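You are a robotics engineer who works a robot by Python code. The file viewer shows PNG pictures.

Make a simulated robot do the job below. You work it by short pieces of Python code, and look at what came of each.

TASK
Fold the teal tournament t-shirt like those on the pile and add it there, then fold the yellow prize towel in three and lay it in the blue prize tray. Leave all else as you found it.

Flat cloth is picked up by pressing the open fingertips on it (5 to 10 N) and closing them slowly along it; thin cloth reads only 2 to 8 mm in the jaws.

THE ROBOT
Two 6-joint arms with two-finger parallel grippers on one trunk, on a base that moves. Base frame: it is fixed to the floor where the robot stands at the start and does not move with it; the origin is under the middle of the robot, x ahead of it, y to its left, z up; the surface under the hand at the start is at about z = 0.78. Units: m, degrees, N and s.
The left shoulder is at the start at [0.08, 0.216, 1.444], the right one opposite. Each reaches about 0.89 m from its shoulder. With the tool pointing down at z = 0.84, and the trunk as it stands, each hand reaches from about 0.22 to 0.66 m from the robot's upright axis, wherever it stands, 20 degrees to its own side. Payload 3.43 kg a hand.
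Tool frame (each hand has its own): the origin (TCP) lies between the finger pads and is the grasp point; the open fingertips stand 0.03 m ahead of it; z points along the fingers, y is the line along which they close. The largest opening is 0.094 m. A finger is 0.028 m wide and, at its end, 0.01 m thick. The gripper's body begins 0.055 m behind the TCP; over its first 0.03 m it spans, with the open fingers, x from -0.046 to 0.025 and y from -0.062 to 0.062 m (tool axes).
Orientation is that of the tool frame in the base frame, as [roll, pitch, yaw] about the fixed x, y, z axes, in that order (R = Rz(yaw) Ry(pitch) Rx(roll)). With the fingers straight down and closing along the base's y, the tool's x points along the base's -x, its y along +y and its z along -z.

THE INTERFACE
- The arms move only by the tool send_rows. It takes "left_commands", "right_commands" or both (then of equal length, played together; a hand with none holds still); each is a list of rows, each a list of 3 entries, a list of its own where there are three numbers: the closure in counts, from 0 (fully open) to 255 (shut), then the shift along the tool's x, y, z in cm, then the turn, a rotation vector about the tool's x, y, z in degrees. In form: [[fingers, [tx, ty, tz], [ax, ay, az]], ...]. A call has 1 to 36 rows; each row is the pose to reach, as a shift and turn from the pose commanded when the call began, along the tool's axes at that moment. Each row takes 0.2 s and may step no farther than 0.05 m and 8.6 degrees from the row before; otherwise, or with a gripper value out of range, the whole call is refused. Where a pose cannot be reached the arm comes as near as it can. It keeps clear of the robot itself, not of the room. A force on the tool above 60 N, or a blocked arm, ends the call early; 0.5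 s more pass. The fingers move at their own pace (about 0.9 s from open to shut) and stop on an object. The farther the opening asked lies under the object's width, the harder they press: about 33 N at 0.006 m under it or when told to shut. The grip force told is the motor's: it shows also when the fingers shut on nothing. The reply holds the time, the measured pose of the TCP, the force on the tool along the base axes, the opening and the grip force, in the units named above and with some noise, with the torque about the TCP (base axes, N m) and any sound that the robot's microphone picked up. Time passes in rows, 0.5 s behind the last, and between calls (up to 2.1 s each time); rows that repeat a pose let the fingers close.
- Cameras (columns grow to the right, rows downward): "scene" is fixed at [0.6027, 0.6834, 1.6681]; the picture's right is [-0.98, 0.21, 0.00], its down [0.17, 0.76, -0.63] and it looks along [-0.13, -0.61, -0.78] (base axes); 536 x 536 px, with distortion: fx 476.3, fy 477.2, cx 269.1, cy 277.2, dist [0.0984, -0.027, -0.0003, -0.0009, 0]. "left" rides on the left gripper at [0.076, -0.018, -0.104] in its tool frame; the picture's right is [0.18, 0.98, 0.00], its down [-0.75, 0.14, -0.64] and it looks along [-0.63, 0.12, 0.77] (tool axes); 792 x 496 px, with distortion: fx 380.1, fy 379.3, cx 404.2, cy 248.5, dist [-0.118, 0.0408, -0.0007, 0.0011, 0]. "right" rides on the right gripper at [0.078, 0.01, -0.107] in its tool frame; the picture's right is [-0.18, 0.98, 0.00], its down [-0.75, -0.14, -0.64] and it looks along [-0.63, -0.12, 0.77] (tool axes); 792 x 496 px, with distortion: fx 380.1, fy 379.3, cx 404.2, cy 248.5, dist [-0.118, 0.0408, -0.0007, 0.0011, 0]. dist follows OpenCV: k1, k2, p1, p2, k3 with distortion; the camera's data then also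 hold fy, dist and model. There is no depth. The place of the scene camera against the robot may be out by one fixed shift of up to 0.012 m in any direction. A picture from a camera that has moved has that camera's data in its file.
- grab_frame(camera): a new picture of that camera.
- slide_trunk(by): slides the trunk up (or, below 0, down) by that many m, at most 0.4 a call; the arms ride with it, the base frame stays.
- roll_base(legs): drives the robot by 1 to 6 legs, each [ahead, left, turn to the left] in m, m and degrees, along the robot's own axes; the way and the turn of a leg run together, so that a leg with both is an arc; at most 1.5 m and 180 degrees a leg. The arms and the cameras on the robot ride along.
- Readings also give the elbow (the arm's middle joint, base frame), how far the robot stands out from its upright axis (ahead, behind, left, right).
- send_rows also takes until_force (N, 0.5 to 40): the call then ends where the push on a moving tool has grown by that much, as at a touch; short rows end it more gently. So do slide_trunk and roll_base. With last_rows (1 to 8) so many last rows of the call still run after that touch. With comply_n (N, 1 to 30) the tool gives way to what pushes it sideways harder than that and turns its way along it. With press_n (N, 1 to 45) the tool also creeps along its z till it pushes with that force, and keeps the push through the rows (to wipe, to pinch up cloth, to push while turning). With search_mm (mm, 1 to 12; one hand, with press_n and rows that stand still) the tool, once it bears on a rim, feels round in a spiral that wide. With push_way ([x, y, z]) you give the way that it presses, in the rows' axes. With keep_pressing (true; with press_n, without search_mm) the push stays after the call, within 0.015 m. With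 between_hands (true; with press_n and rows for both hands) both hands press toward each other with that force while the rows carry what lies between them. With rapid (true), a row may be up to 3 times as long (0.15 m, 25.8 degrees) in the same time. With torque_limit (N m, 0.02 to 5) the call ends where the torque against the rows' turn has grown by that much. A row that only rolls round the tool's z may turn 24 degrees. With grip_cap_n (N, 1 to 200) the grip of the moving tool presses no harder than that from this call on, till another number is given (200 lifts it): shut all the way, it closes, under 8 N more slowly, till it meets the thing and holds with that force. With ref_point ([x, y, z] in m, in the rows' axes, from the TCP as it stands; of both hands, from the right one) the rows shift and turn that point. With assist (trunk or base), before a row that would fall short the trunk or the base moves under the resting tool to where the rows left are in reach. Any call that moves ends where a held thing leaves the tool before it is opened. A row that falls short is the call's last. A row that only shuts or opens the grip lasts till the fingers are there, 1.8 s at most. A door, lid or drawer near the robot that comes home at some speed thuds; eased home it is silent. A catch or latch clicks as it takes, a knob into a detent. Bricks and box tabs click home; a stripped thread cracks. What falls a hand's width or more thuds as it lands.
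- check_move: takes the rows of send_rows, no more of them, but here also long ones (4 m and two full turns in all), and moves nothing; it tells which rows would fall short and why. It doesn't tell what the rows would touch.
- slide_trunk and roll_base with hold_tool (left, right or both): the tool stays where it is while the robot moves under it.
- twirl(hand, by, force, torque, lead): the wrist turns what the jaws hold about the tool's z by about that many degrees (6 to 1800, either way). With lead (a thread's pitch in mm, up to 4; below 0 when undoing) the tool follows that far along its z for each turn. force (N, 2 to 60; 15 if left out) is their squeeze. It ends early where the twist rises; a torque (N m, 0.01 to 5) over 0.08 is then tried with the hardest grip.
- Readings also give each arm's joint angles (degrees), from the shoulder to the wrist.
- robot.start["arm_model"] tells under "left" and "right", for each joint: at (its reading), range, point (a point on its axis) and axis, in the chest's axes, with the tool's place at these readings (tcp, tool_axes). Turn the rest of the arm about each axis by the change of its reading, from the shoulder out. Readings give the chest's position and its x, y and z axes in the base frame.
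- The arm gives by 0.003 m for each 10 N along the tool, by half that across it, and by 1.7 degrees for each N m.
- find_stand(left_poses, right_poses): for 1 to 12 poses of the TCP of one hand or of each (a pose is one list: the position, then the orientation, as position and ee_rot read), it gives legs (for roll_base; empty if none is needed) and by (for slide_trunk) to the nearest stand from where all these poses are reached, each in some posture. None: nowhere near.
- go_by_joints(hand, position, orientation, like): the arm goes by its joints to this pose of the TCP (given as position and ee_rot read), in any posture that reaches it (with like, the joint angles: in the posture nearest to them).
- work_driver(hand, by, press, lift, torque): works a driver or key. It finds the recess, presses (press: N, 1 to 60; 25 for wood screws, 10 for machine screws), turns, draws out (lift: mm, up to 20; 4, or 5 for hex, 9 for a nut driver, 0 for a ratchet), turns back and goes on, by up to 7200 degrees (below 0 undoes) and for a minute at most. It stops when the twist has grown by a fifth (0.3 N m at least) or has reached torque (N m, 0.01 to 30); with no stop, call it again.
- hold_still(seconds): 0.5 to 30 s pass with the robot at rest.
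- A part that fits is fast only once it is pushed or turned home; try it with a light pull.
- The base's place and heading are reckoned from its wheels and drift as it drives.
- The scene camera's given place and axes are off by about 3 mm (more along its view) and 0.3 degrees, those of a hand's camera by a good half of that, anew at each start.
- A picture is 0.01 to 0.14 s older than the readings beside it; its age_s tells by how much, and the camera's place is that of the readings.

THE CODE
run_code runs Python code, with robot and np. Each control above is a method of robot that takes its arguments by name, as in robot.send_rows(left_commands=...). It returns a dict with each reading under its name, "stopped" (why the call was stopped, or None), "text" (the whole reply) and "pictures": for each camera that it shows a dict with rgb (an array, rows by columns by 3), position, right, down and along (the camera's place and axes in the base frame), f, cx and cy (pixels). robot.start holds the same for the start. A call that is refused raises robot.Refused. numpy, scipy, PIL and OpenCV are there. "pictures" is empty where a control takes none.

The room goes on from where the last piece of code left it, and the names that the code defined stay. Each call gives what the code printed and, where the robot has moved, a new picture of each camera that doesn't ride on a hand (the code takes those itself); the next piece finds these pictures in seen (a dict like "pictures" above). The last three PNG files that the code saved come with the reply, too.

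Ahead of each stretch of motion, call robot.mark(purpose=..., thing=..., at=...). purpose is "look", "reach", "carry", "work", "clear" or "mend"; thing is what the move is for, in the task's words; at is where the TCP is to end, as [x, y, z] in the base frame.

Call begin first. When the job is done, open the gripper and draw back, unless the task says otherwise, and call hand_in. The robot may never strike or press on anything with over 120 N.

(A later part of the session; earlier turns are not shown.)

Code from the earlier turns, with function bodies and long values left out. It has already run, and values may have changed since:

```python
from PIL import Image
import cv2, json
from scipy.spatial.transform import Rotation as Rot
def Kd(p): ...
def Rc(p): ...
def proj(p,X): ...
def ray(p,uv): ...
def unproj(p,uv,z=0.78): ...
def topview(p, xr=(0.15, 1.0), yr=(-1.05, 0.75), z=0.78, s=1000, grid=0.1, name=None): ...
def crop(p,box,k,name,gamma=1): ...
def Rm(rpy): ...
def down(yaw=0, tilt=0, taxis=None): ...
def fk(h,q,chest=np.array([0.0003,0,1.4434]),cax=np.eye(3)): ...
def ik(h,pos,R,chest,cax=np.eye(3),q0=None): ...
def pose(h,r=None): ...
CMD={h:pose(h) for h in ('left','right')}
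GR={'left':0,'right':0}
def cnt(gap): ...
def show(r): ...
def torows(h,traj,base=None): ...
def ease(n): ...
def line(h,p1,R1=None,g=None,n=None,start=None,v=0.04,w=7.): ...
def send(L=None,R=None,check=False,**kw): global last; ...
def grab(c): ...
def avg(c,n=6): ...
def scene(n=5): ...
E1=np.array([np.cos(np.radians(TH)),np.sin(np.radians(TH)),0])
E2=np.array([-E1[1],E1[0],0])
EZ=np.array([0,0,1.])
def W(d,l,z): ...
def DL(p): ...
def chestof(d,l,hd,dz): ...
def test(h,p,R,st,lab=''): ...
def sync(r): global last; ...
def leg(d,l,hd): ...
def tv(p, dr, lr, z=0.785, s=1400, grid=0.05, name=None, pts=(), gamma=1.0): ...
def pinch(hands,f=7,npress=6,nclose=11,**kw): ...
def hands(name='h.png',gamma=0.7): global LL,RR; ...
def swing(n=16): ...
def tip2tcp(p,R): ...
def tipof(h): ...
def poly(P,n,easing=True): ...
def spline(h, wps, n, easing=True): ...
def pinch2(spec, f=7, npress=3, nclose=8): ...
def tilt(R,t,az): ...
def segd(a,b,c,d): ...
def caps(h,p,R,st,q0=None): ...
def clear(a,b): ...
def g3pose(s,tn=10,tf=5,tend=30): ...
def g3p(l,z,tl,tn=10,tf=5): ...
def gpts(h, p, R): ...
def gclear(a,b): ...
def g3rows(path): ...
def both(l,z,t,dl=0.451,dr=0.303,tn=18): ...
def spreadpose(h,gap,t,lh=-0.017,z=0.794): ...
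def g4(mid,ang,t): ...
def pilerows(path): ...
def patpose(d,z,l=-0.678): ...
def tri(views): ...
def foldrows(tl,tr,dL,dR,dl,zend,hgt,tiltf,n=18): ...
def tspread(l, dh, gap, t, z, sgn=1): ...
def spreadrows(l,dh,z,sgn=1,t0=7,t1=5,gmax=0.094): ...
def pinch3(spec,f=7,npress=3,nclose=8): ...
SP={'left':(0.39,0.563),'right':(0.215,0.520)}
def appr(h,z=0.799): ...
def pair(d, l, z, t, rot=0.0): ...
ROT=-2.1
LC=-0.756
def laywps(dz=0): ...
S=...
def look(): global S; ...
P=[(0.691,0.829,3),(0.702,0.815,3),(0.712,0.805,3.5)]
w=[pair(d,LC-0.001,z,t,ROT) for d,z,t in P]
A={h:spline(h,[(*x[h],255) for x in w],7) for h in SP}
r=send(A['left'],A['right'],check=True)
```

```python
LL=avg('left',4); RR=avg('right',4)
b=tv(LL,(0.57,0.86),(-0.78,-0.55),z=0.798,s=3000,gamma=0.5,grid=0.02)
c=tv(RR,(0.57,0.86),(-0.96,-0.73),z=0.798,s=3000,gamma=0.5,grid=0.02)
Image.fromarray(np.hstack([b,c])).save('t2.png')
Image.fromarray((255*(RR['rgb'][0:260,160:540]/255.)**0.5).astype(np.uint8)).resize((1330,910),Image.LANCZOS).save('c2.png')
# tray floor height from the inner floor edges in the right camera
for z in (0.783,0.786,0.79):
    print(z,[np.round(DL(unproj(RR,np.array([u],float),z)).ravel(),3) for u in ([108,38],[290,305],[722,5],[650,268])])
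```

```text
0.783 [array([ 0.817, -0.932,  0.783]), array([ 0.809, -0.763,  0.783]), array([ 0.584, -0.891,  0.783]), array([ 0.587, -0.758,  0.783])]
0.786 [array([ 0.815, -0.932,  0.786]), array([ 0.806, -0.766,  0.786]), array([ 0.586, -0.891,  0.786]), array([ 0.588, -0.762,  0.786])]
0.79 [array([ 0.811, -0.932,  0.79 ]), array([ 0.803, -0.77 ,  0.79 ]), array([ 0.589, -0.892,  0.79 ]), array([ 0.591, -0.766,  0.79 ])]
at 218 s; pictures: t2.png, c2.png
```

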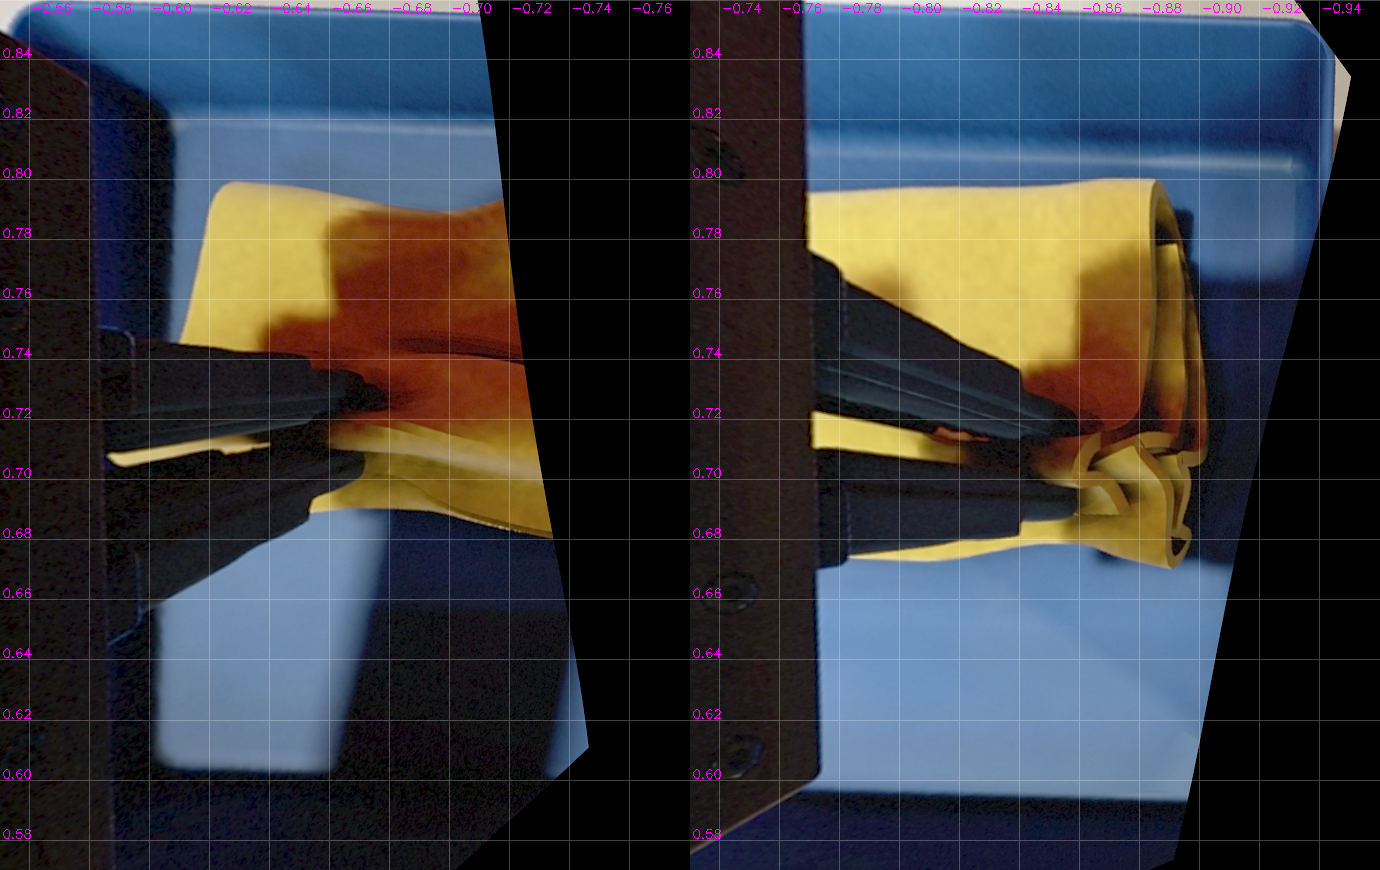

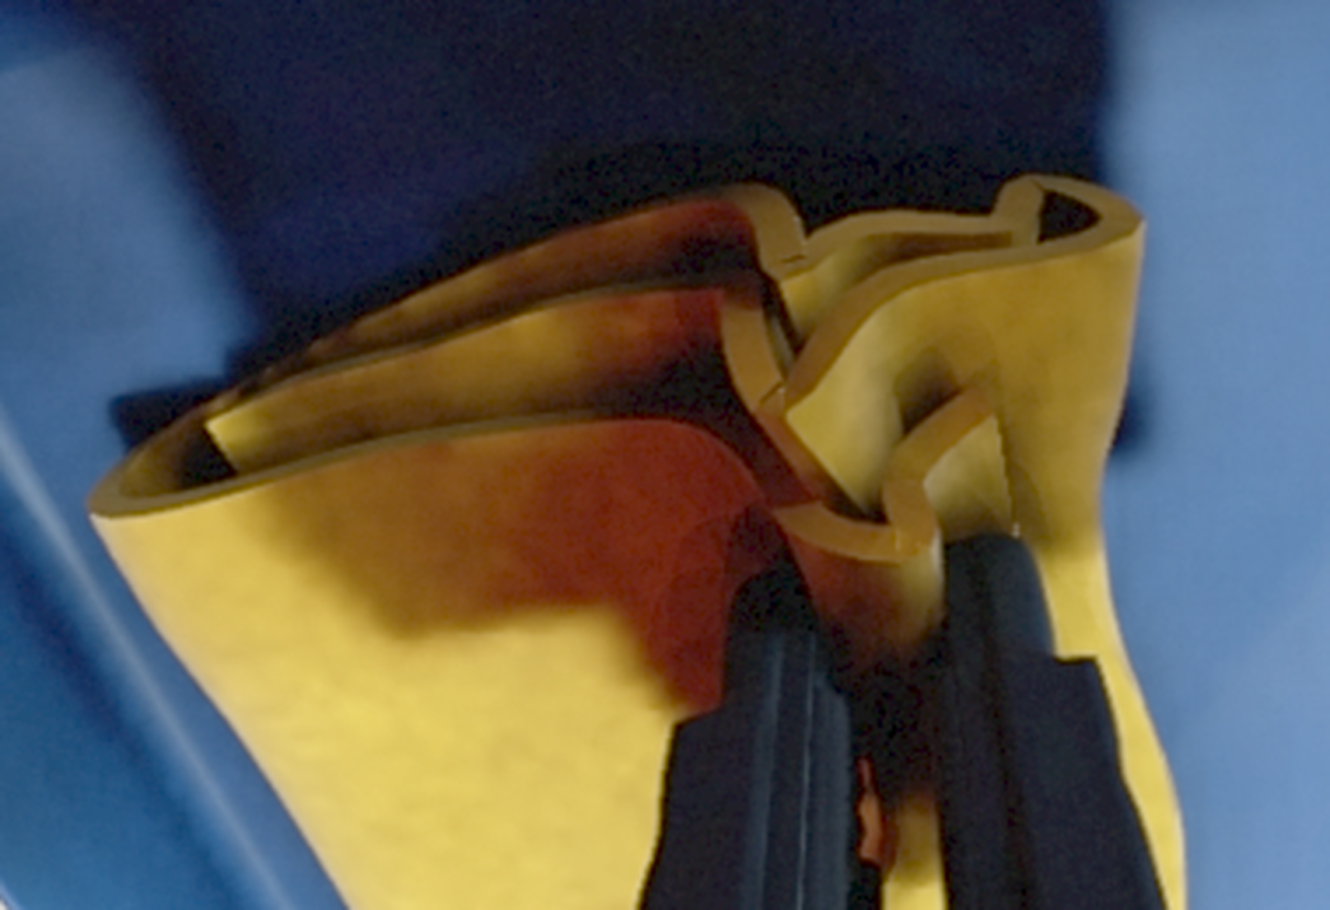

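```python
w=pair(0.704,LC-0.001,0.803,1.2,ROT)
A={h:line(h,*w[h],255,n=2) for h in SP}
UT=Rot.from_euler('z',ROT,degrees=True).apply(E1)
gaps=list(np.linspace(0.012,0.068,8))
def openrows(p,R):
    rows=[(p,R,255)]*3; prev=0.012
    for g in gaps:
        rows.append((p-UT*(prev-0.012)/2,R,cnt(g))); prev=g
    return rows+[(p-UT*(prev-0.012)/2,R,cnt(prev))]*3
r=send(A['left']+openrows(*w['left']),A['right']+openrows(*w['right']),check=True)
if 'every row' in r['text']:
    robot.mark(purpose='work',thing='yellow prize towel',at=[float(x) for x in w['right'][0]-UT*0.028])
    send(A['left'],A['right'])
    send(openrows(*CMD['left']),openrows(*CMD['right']),press_n=7)
    look()
```

```text
every row is in reach
t 218.6 stopped None
  left [0.8015, -0.5496, 0.8352] [-178.3, -0.2, -83.8] F [-0.2, -2.9, 5.3] gap 0.0116 gf 30.7 elb [0.48, -0.527, 1.089]
  right [0.8146, -0.7394, 0.8331] [-178.9, 0.4, -84.0] F [2.0, 1.9, 3.7] gap 0.0125 gf 27.7 elb [0.506, -0.836, 1.047]
  base [0.0941, -0.7257, 7.8] chest [0.0911, -0.7275, 1.2205]
   ["left joints allow a turn about the tool's z of: [270.0, -70.0]", "right joints allow a turn about the tool's z of: [250.0, -90.0]", 'stops so far: 2']
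t 223.5 stopped None
  left [0.7728, -0.5525, 0.8277] [-178.5, 0.1, -83.8] F [-1.5, -2.6, 5.4] gap 0.0673 gf 0.1 elb [0.449, -0.528, 1.027]
  right [0.7869, -0.7427, 0.8283] [-178.8, 0.4, -84.0] F [2.8, 0.8, 7.0] gap 0.0676 gf 0.1 elb [0.48, -0.841, 1.006]
  base [0.094, -0.7257, 7.8] chest [0.0906, -0.7277, 1.2206]
   ["left joints allow a turn about the tool's z of: [270.0, -70.0]", "right joints allow a turn about the tool's z of: [250.0, -90.0]", 'stops so far: 2']
left [ 0.683 -0.661  0.798]
right [ 0.669 -0.851  0.798]
at 223 s; pictures: scene, h.png, c.png
```

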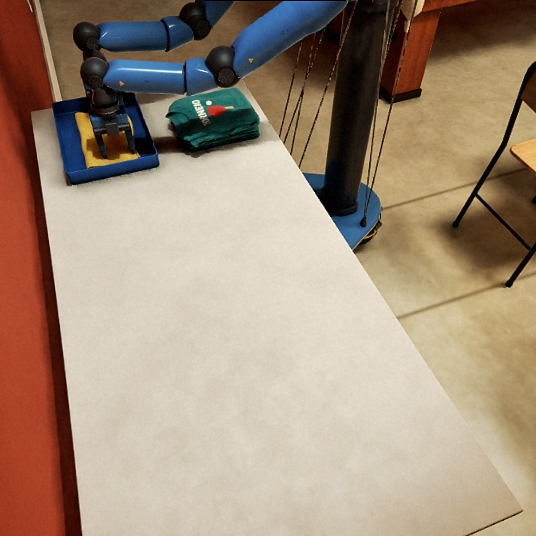

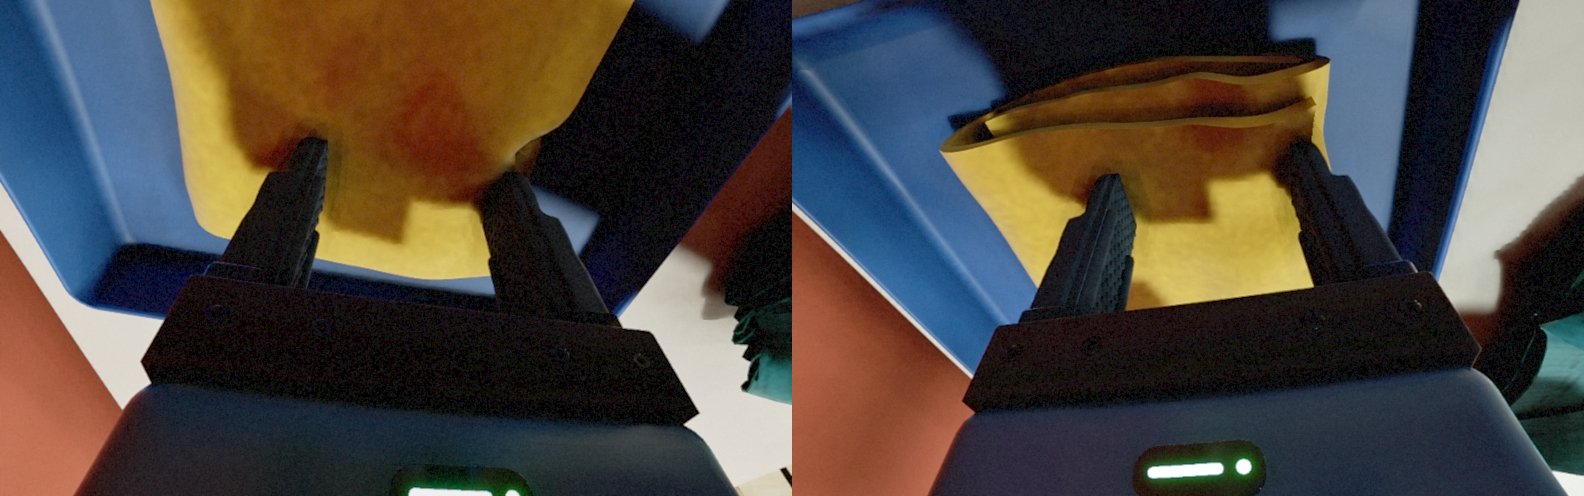

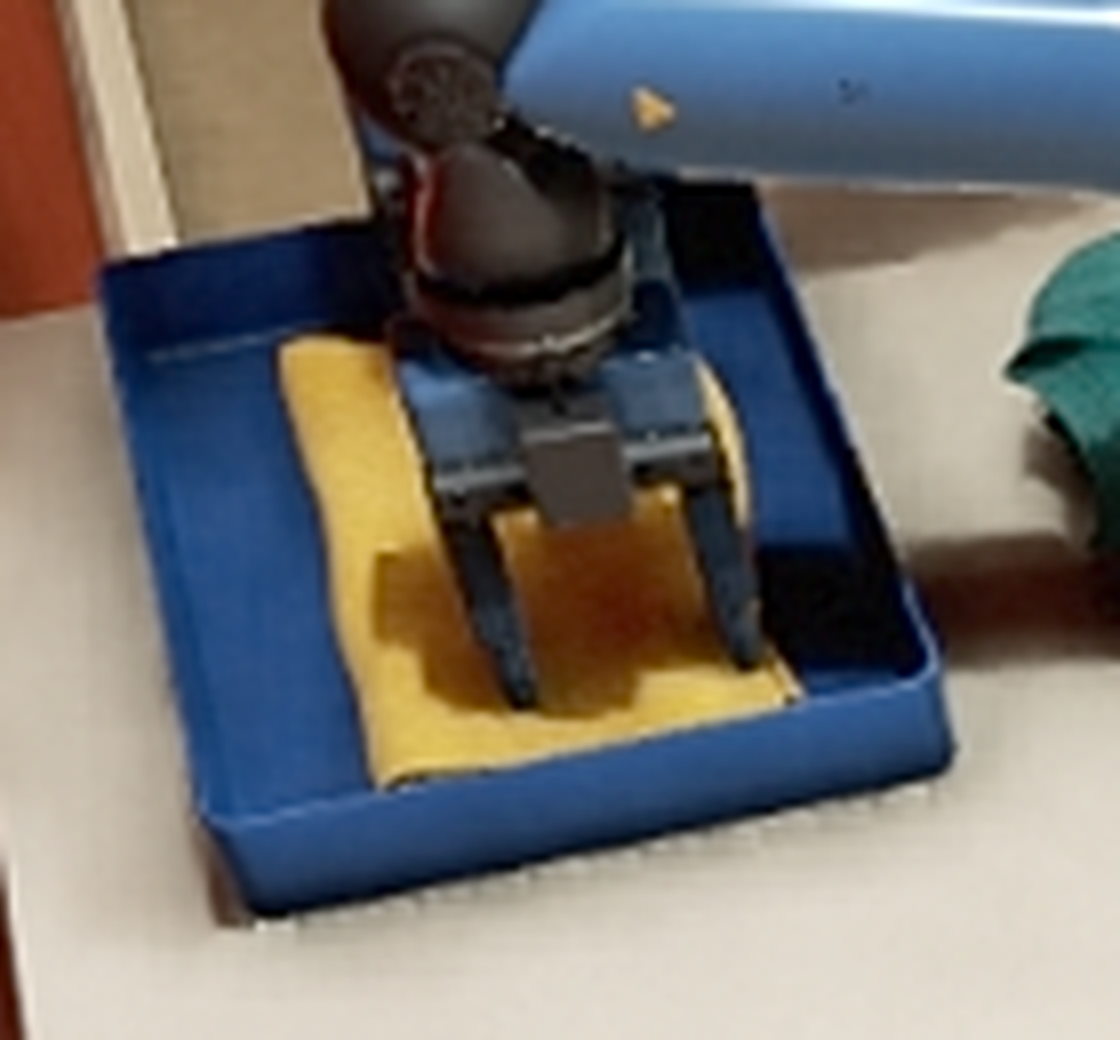

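```python
P=[(0.676,0.83,3),(0.672,0.88,14),(0.665,0.925,26)]
w=[pair(d,LC-0.0,z,t,ROT) for d,z,t in P]
g=GR['left']
A={h:spline(h,[(*w[0][h],g),(*w[1][h],0),(*w[2][h],0)],8) for h in SP}
r=send(A['left'],A['right'],check=True)
if 'every row' in r['text']:
    robot.mark(purpose='clear',thing='yellow prize towel',at=[float(x) for x in A['right'][-1][0]])
    send(A['left'],A['right'])
    look()
    LL=avg('left',4); RR=avg('right',4)
    b=tv(LL,(0.55,0.87),(-0.96,-0.55),z=0.798,s=1900,gamma=0.5,grid=0.05)
    c=tv(RR,(0.55,0.87),(-0.96,-0.55),z=0.798,s=1900,gamma=0.5,grid=0.05)
    Image.fromarray(np.hstack([b,c])).save('t2.png')
```

```text
every row is in reach
t 225.5 stopped None
  left [0.749, -0.5562, 0.9496] [-154.4, 0.0, -83.8] F [-3.3, -0.9, 0.9] gap 0.0937 gf 0.0 elb [0.395, -0.534, 0.96]
  right [0.7637, -0.7451, 0.9496] [-154.1, -0.1, -83.5] F [-0.6, 1.7, -0.1] gap 0.094 gf 0.1 elb [0.429, -0.846, 0.951]
  base [0.094, -0.7257, 7.8] chest [0.0913, -0.7276, 1.2205]
   ["left joints allow a turn about the tool's z of: [270.0, -70.0]", "right joints allow a turn about the tool's z of: [250.0, -90.0]", 'stops so far: 2']
left [ 0.672 -0.661  0.925]
right [ 0.658 -0.851  0.925]
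at 225 s; pictures: scene, h.png, c.png, t2.png
```

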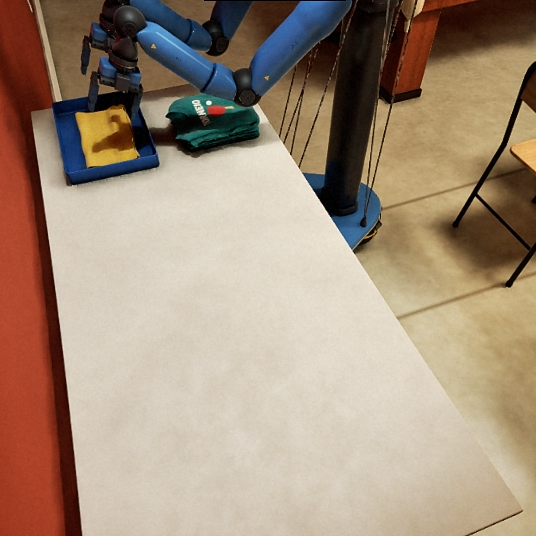

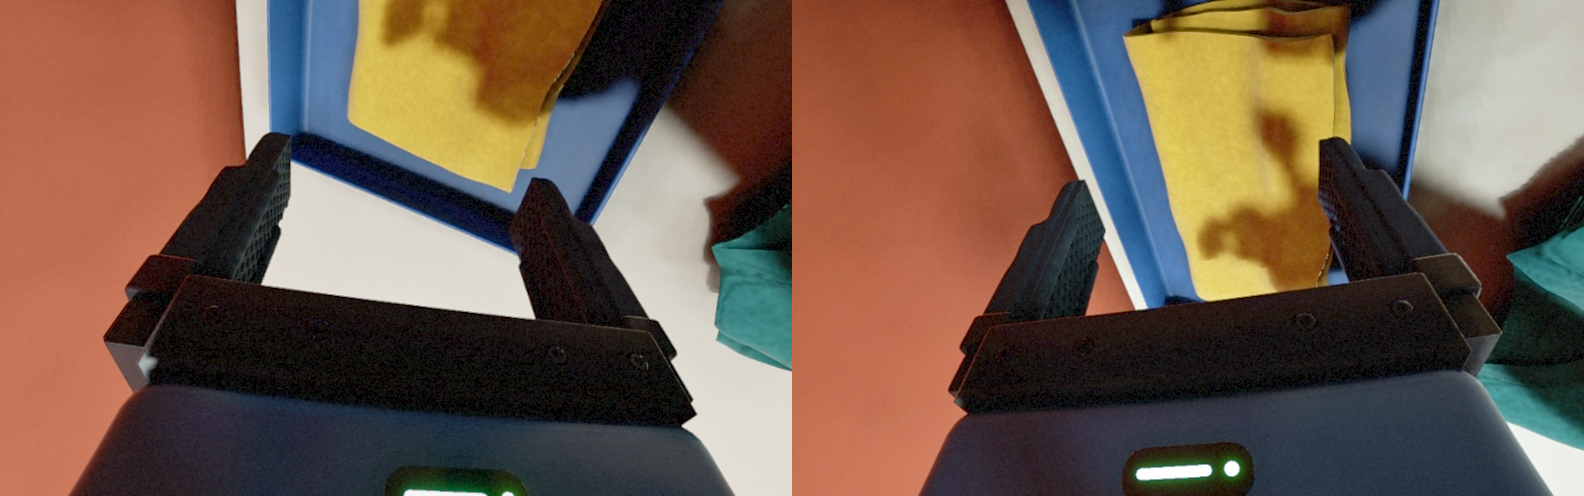

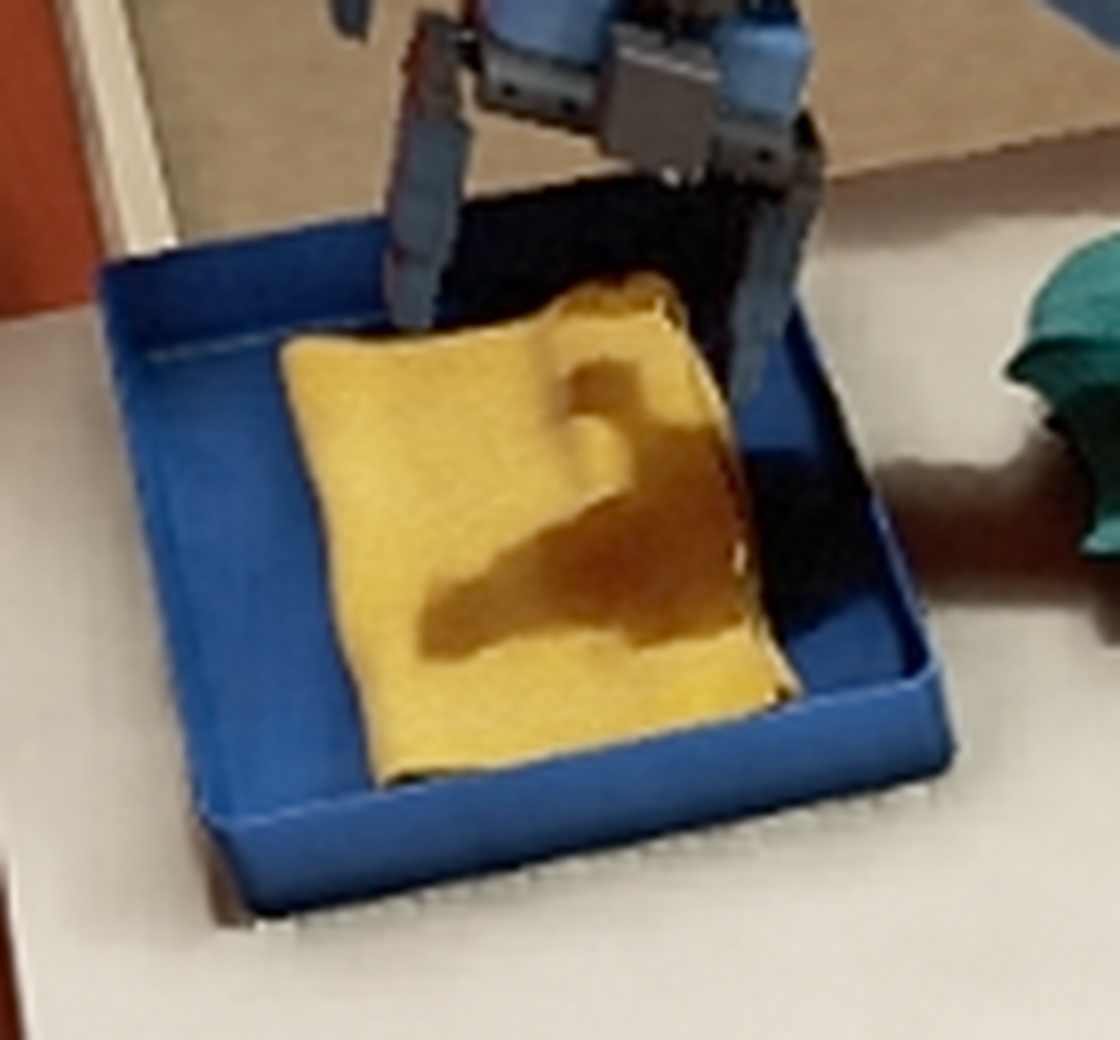

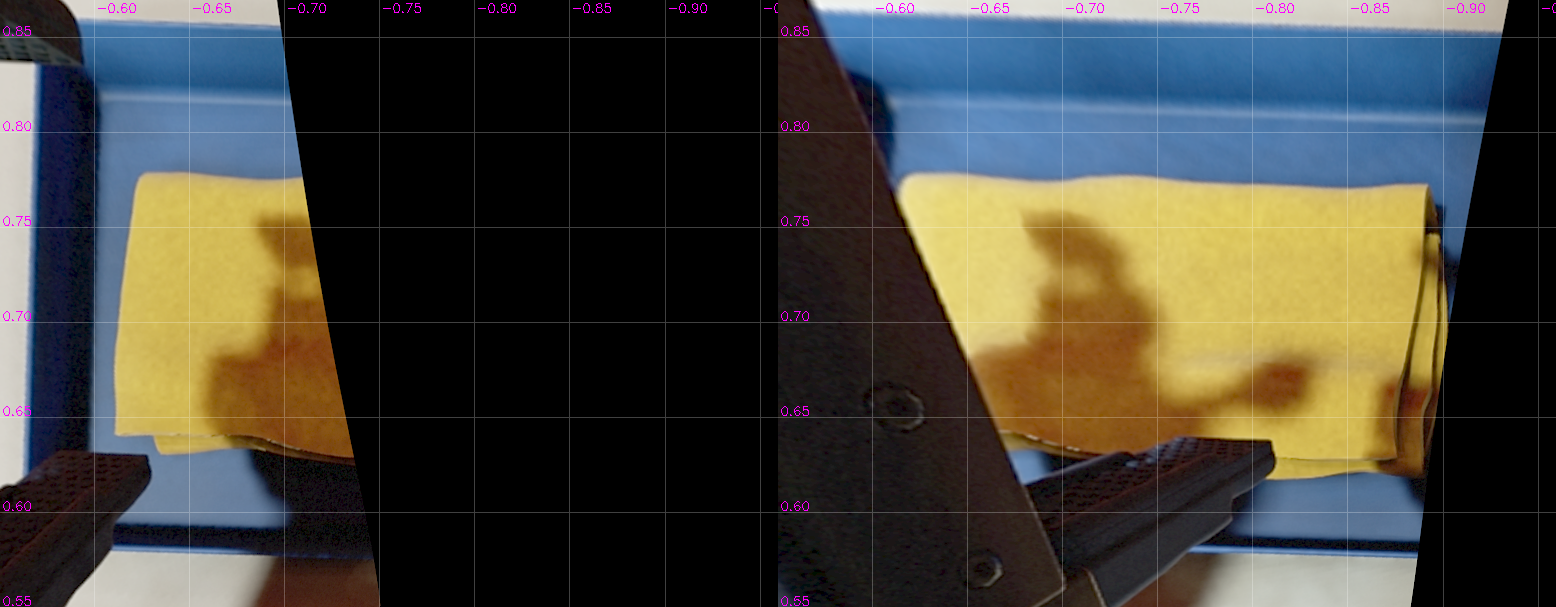

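```python
robot.mark(purpose='clear',thing='yellow prize towel',at=[float(x) for x in CMD['right'][0]+0.2*EZ])
sync(robot.slide_trunk(by=0.2))
S=scene(8); hands(gamma=0.6)
Image.fromarray((255*(S['rgb'][50:210,30:290]/255.)**0.8).astype(np.uint8)).resize((1560,960),Image.LANCZOS).save('c.png')
s0=robot.start['pictures']['scene']['rgb']
Image.fromarray(np.hstack([s0,S['rgb']])).resize((1608,804),Image.LANCZOS).save('s.png')
```

```text
t 228.5 stopped None
  left [0.7499, -0.5561, 1.1483] [-154.5, 0.0, -83.8] F [-1.8, -1.3, 2.8] gap 0.0937 gf 0.0 elb [0.395, -0.534, 1.16]
  right [0.7645, -0.7456, 1.1491] [-154.3, -0.1, -83.5] F [-1.7, 1.3, 0.5] gap 0.094 gf 0.0 elb [0.429, -0.846, 1.151]
  base [0.094, -0.7257, 7.8] chest [0.0921, -0.7276, 1.4205]
   ['stops so far: 2']
at 228 s; pictures: scene, h.png, c.png, s.png
```

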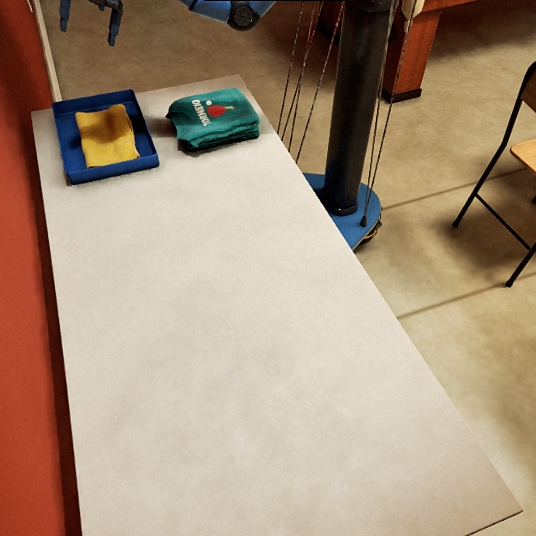

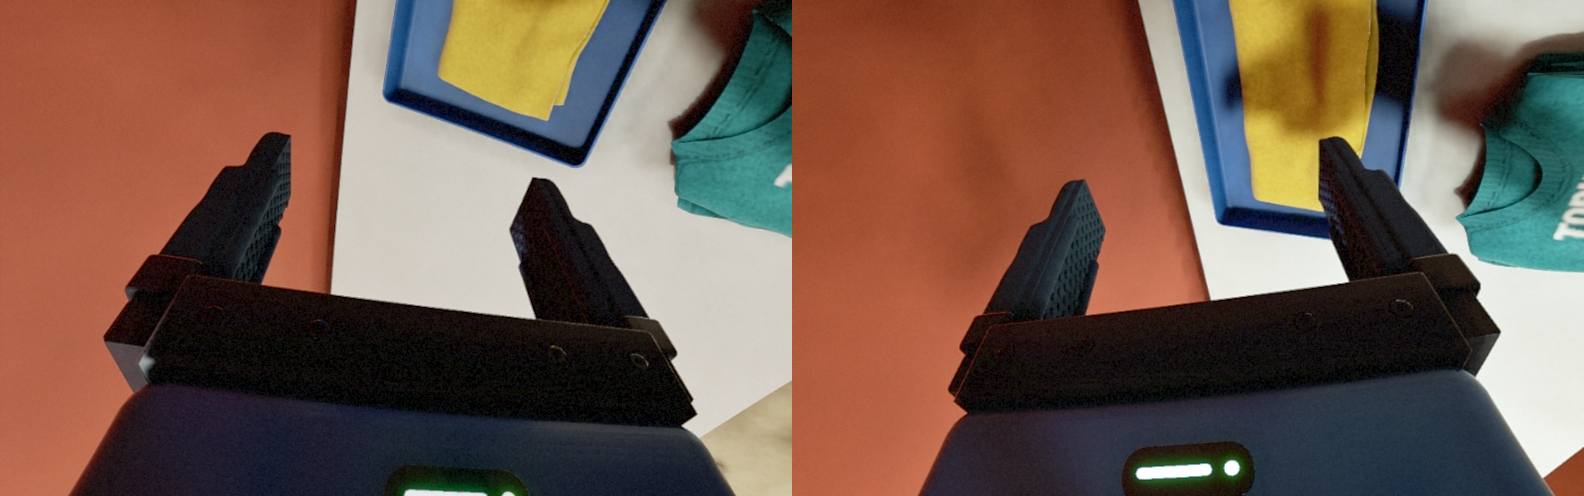

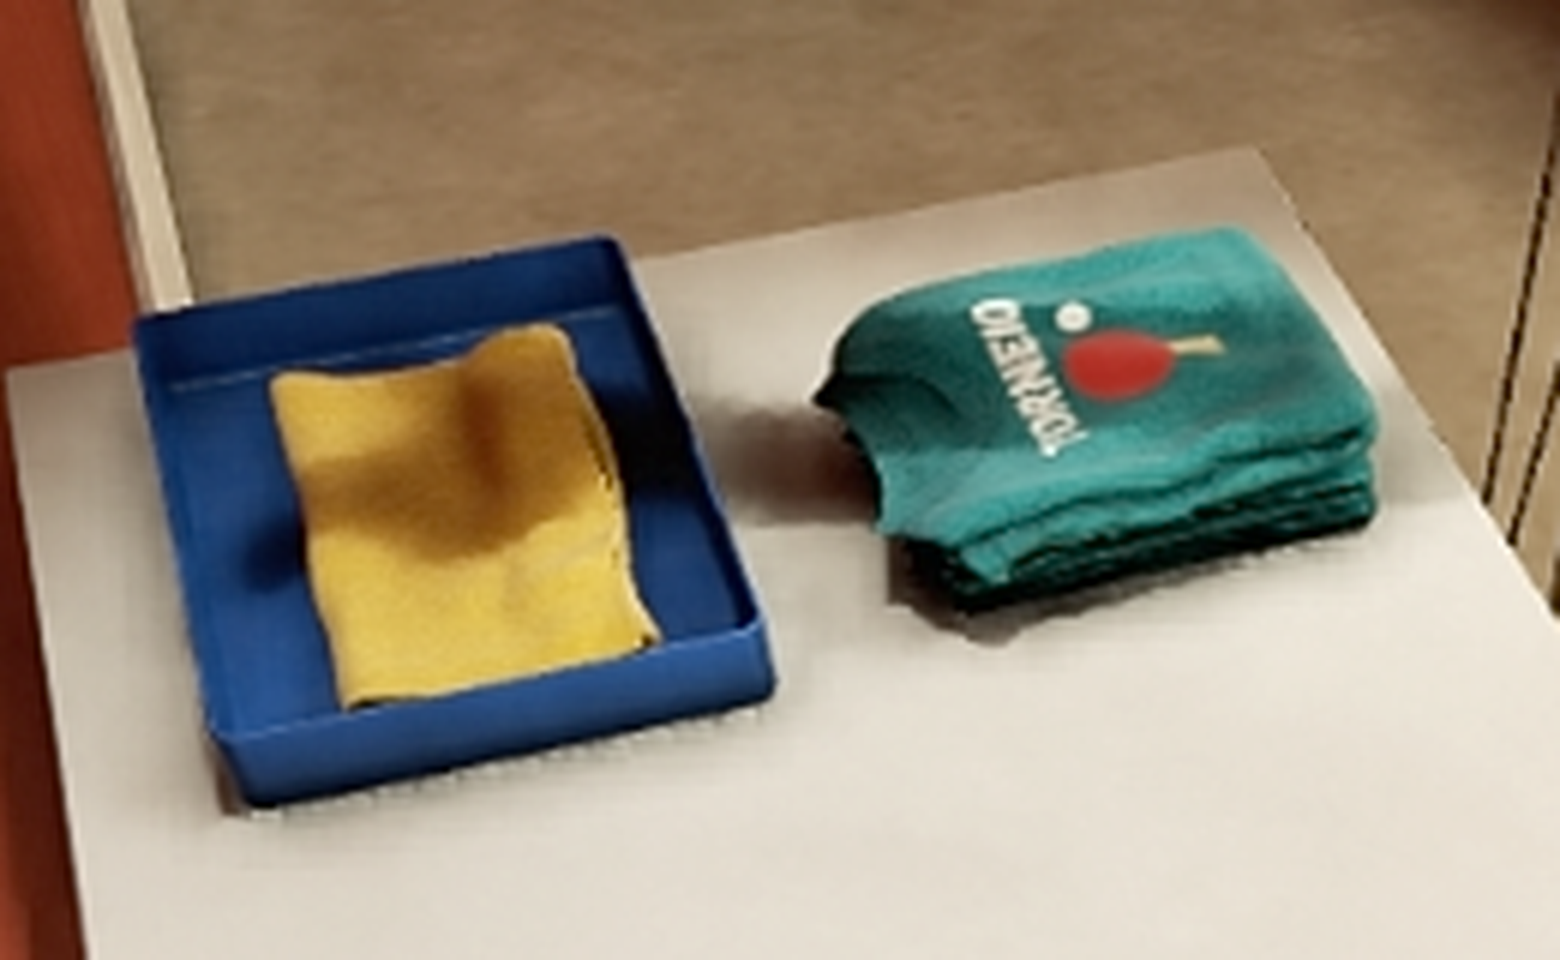

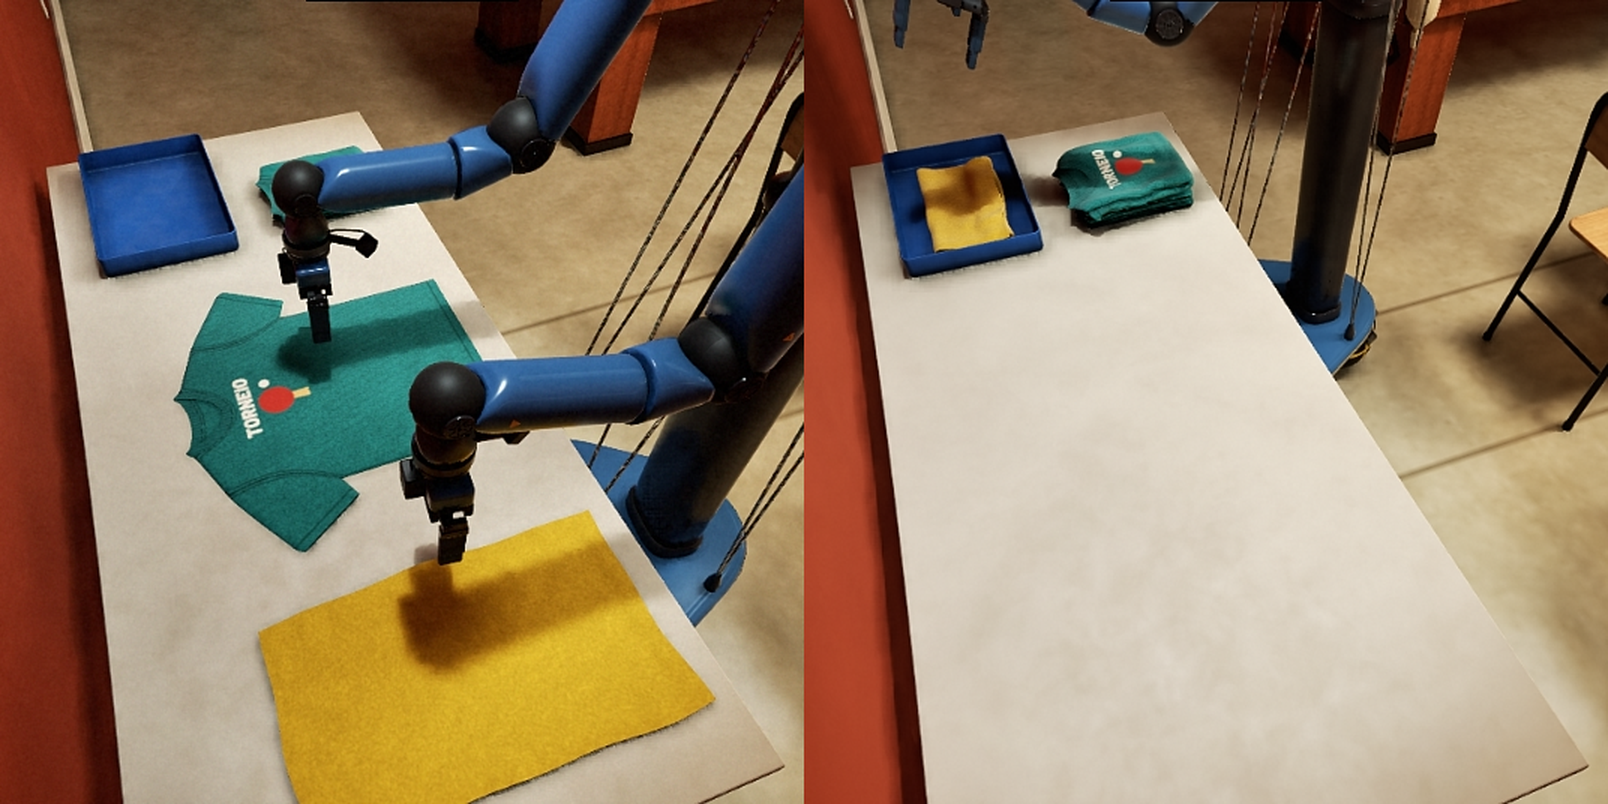

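```python
S=scene(12)
def side(p,l,dr=(0.58,0.87),zr=(0.76,0.86),s=4000):
    H=int((zr[1]-zr[0])*s); Wd=int((dr[1]-dr[0])*s)
    zs=zr[1]-(np.arange(H)+.5)/s; ds=dr[1]-(np.arange(Wd)+.5)/s
    Z,D=np.meshgrid(zs,ds,indexing='ij'); X=D.ravel()[:,None]*E1+l*E2+Z.ravel()[:,None]*EZ
    uv=proj(p,X).astype(np.float32)
    im=cv2.remap(p['rgb'],uv[:,0].reshape(H,Wd),uv[:,1].reshape(H,Wd),cv2.INTER_CUBIC)
    im=np.ascontiguousarray((255*(im/255.)**0.7).astype(np.uint8))
    for z in np.arange(0.77,0.86,0.01):
        r=int((zr[1]-z)*s); cv2.line(im,(0,r),(Wd,r),(255,255,255),1); cv2.putText(im,'%.2f'%z,(2,r-2),0,0.45,(255,0,255),1)
    for d in np.arange(0.6,0.87,0.05): cv2.putText(im,'%.2f'%d,(int((dr[1]-d)*s),14),0,0.45,(255,0,255),1)
    return im
Image.fromarray(np.vstack([side(S,-0.885),side(S,-0.612)])).save('c.png')
RR=avg('right',6); Image.fromarray((255*(RR['rgb'][0:250,360:660]/255.)**0.55).astype(np.uint8)).resize((1200,1000),Image.LANCZOS).save('c2.png')
```

```text
at 228 s; pictures: c.png, c2.png
```

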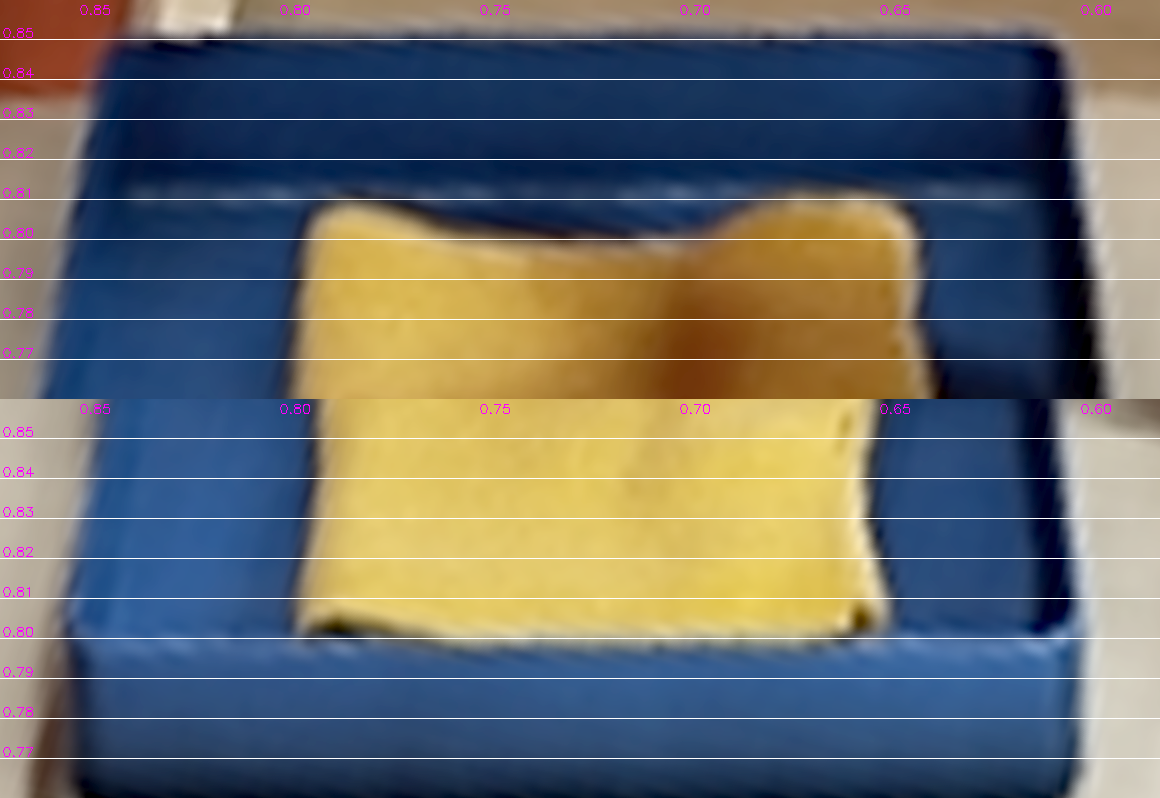

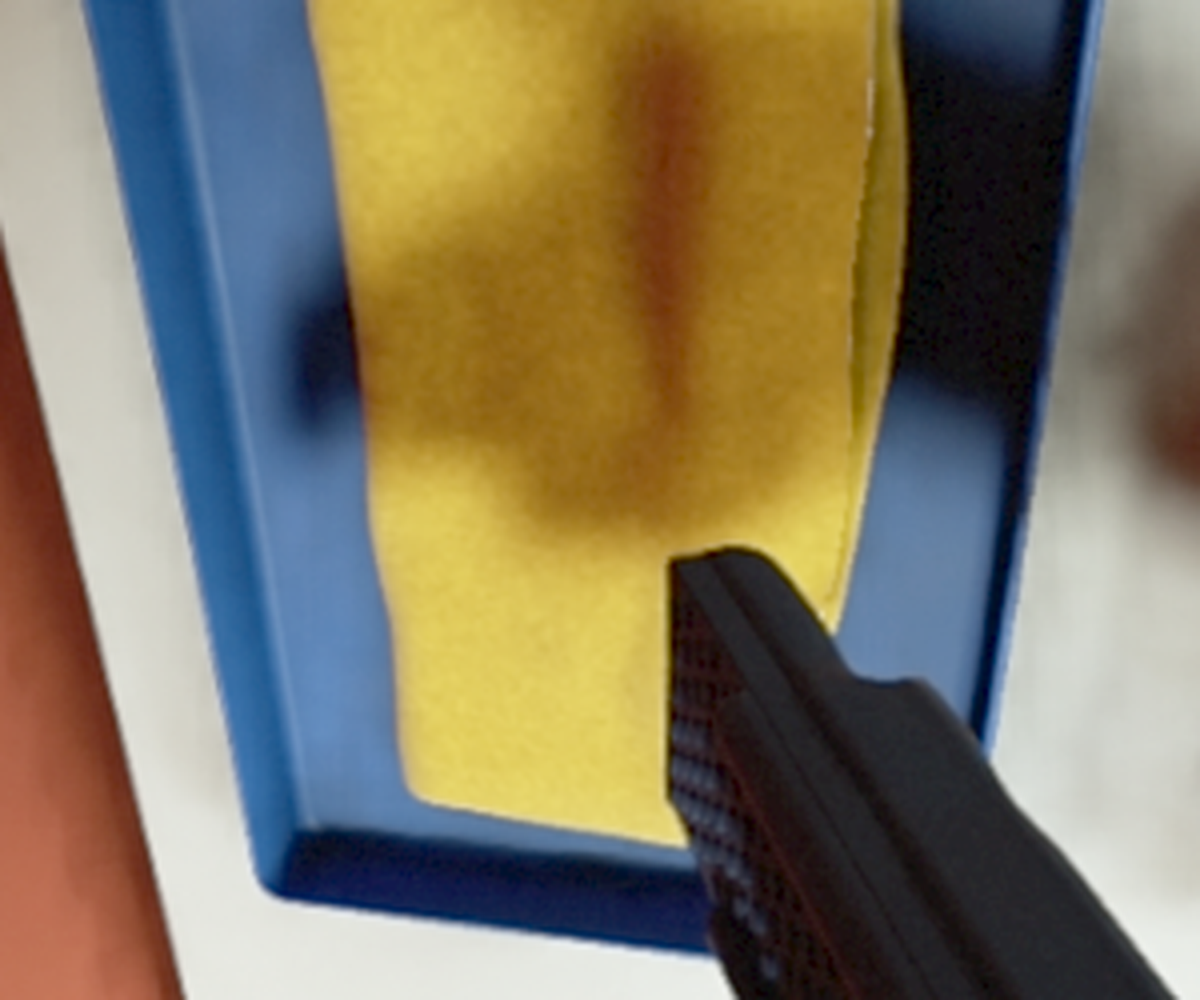

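Request:
hand_in()

```text
Handed in.
```

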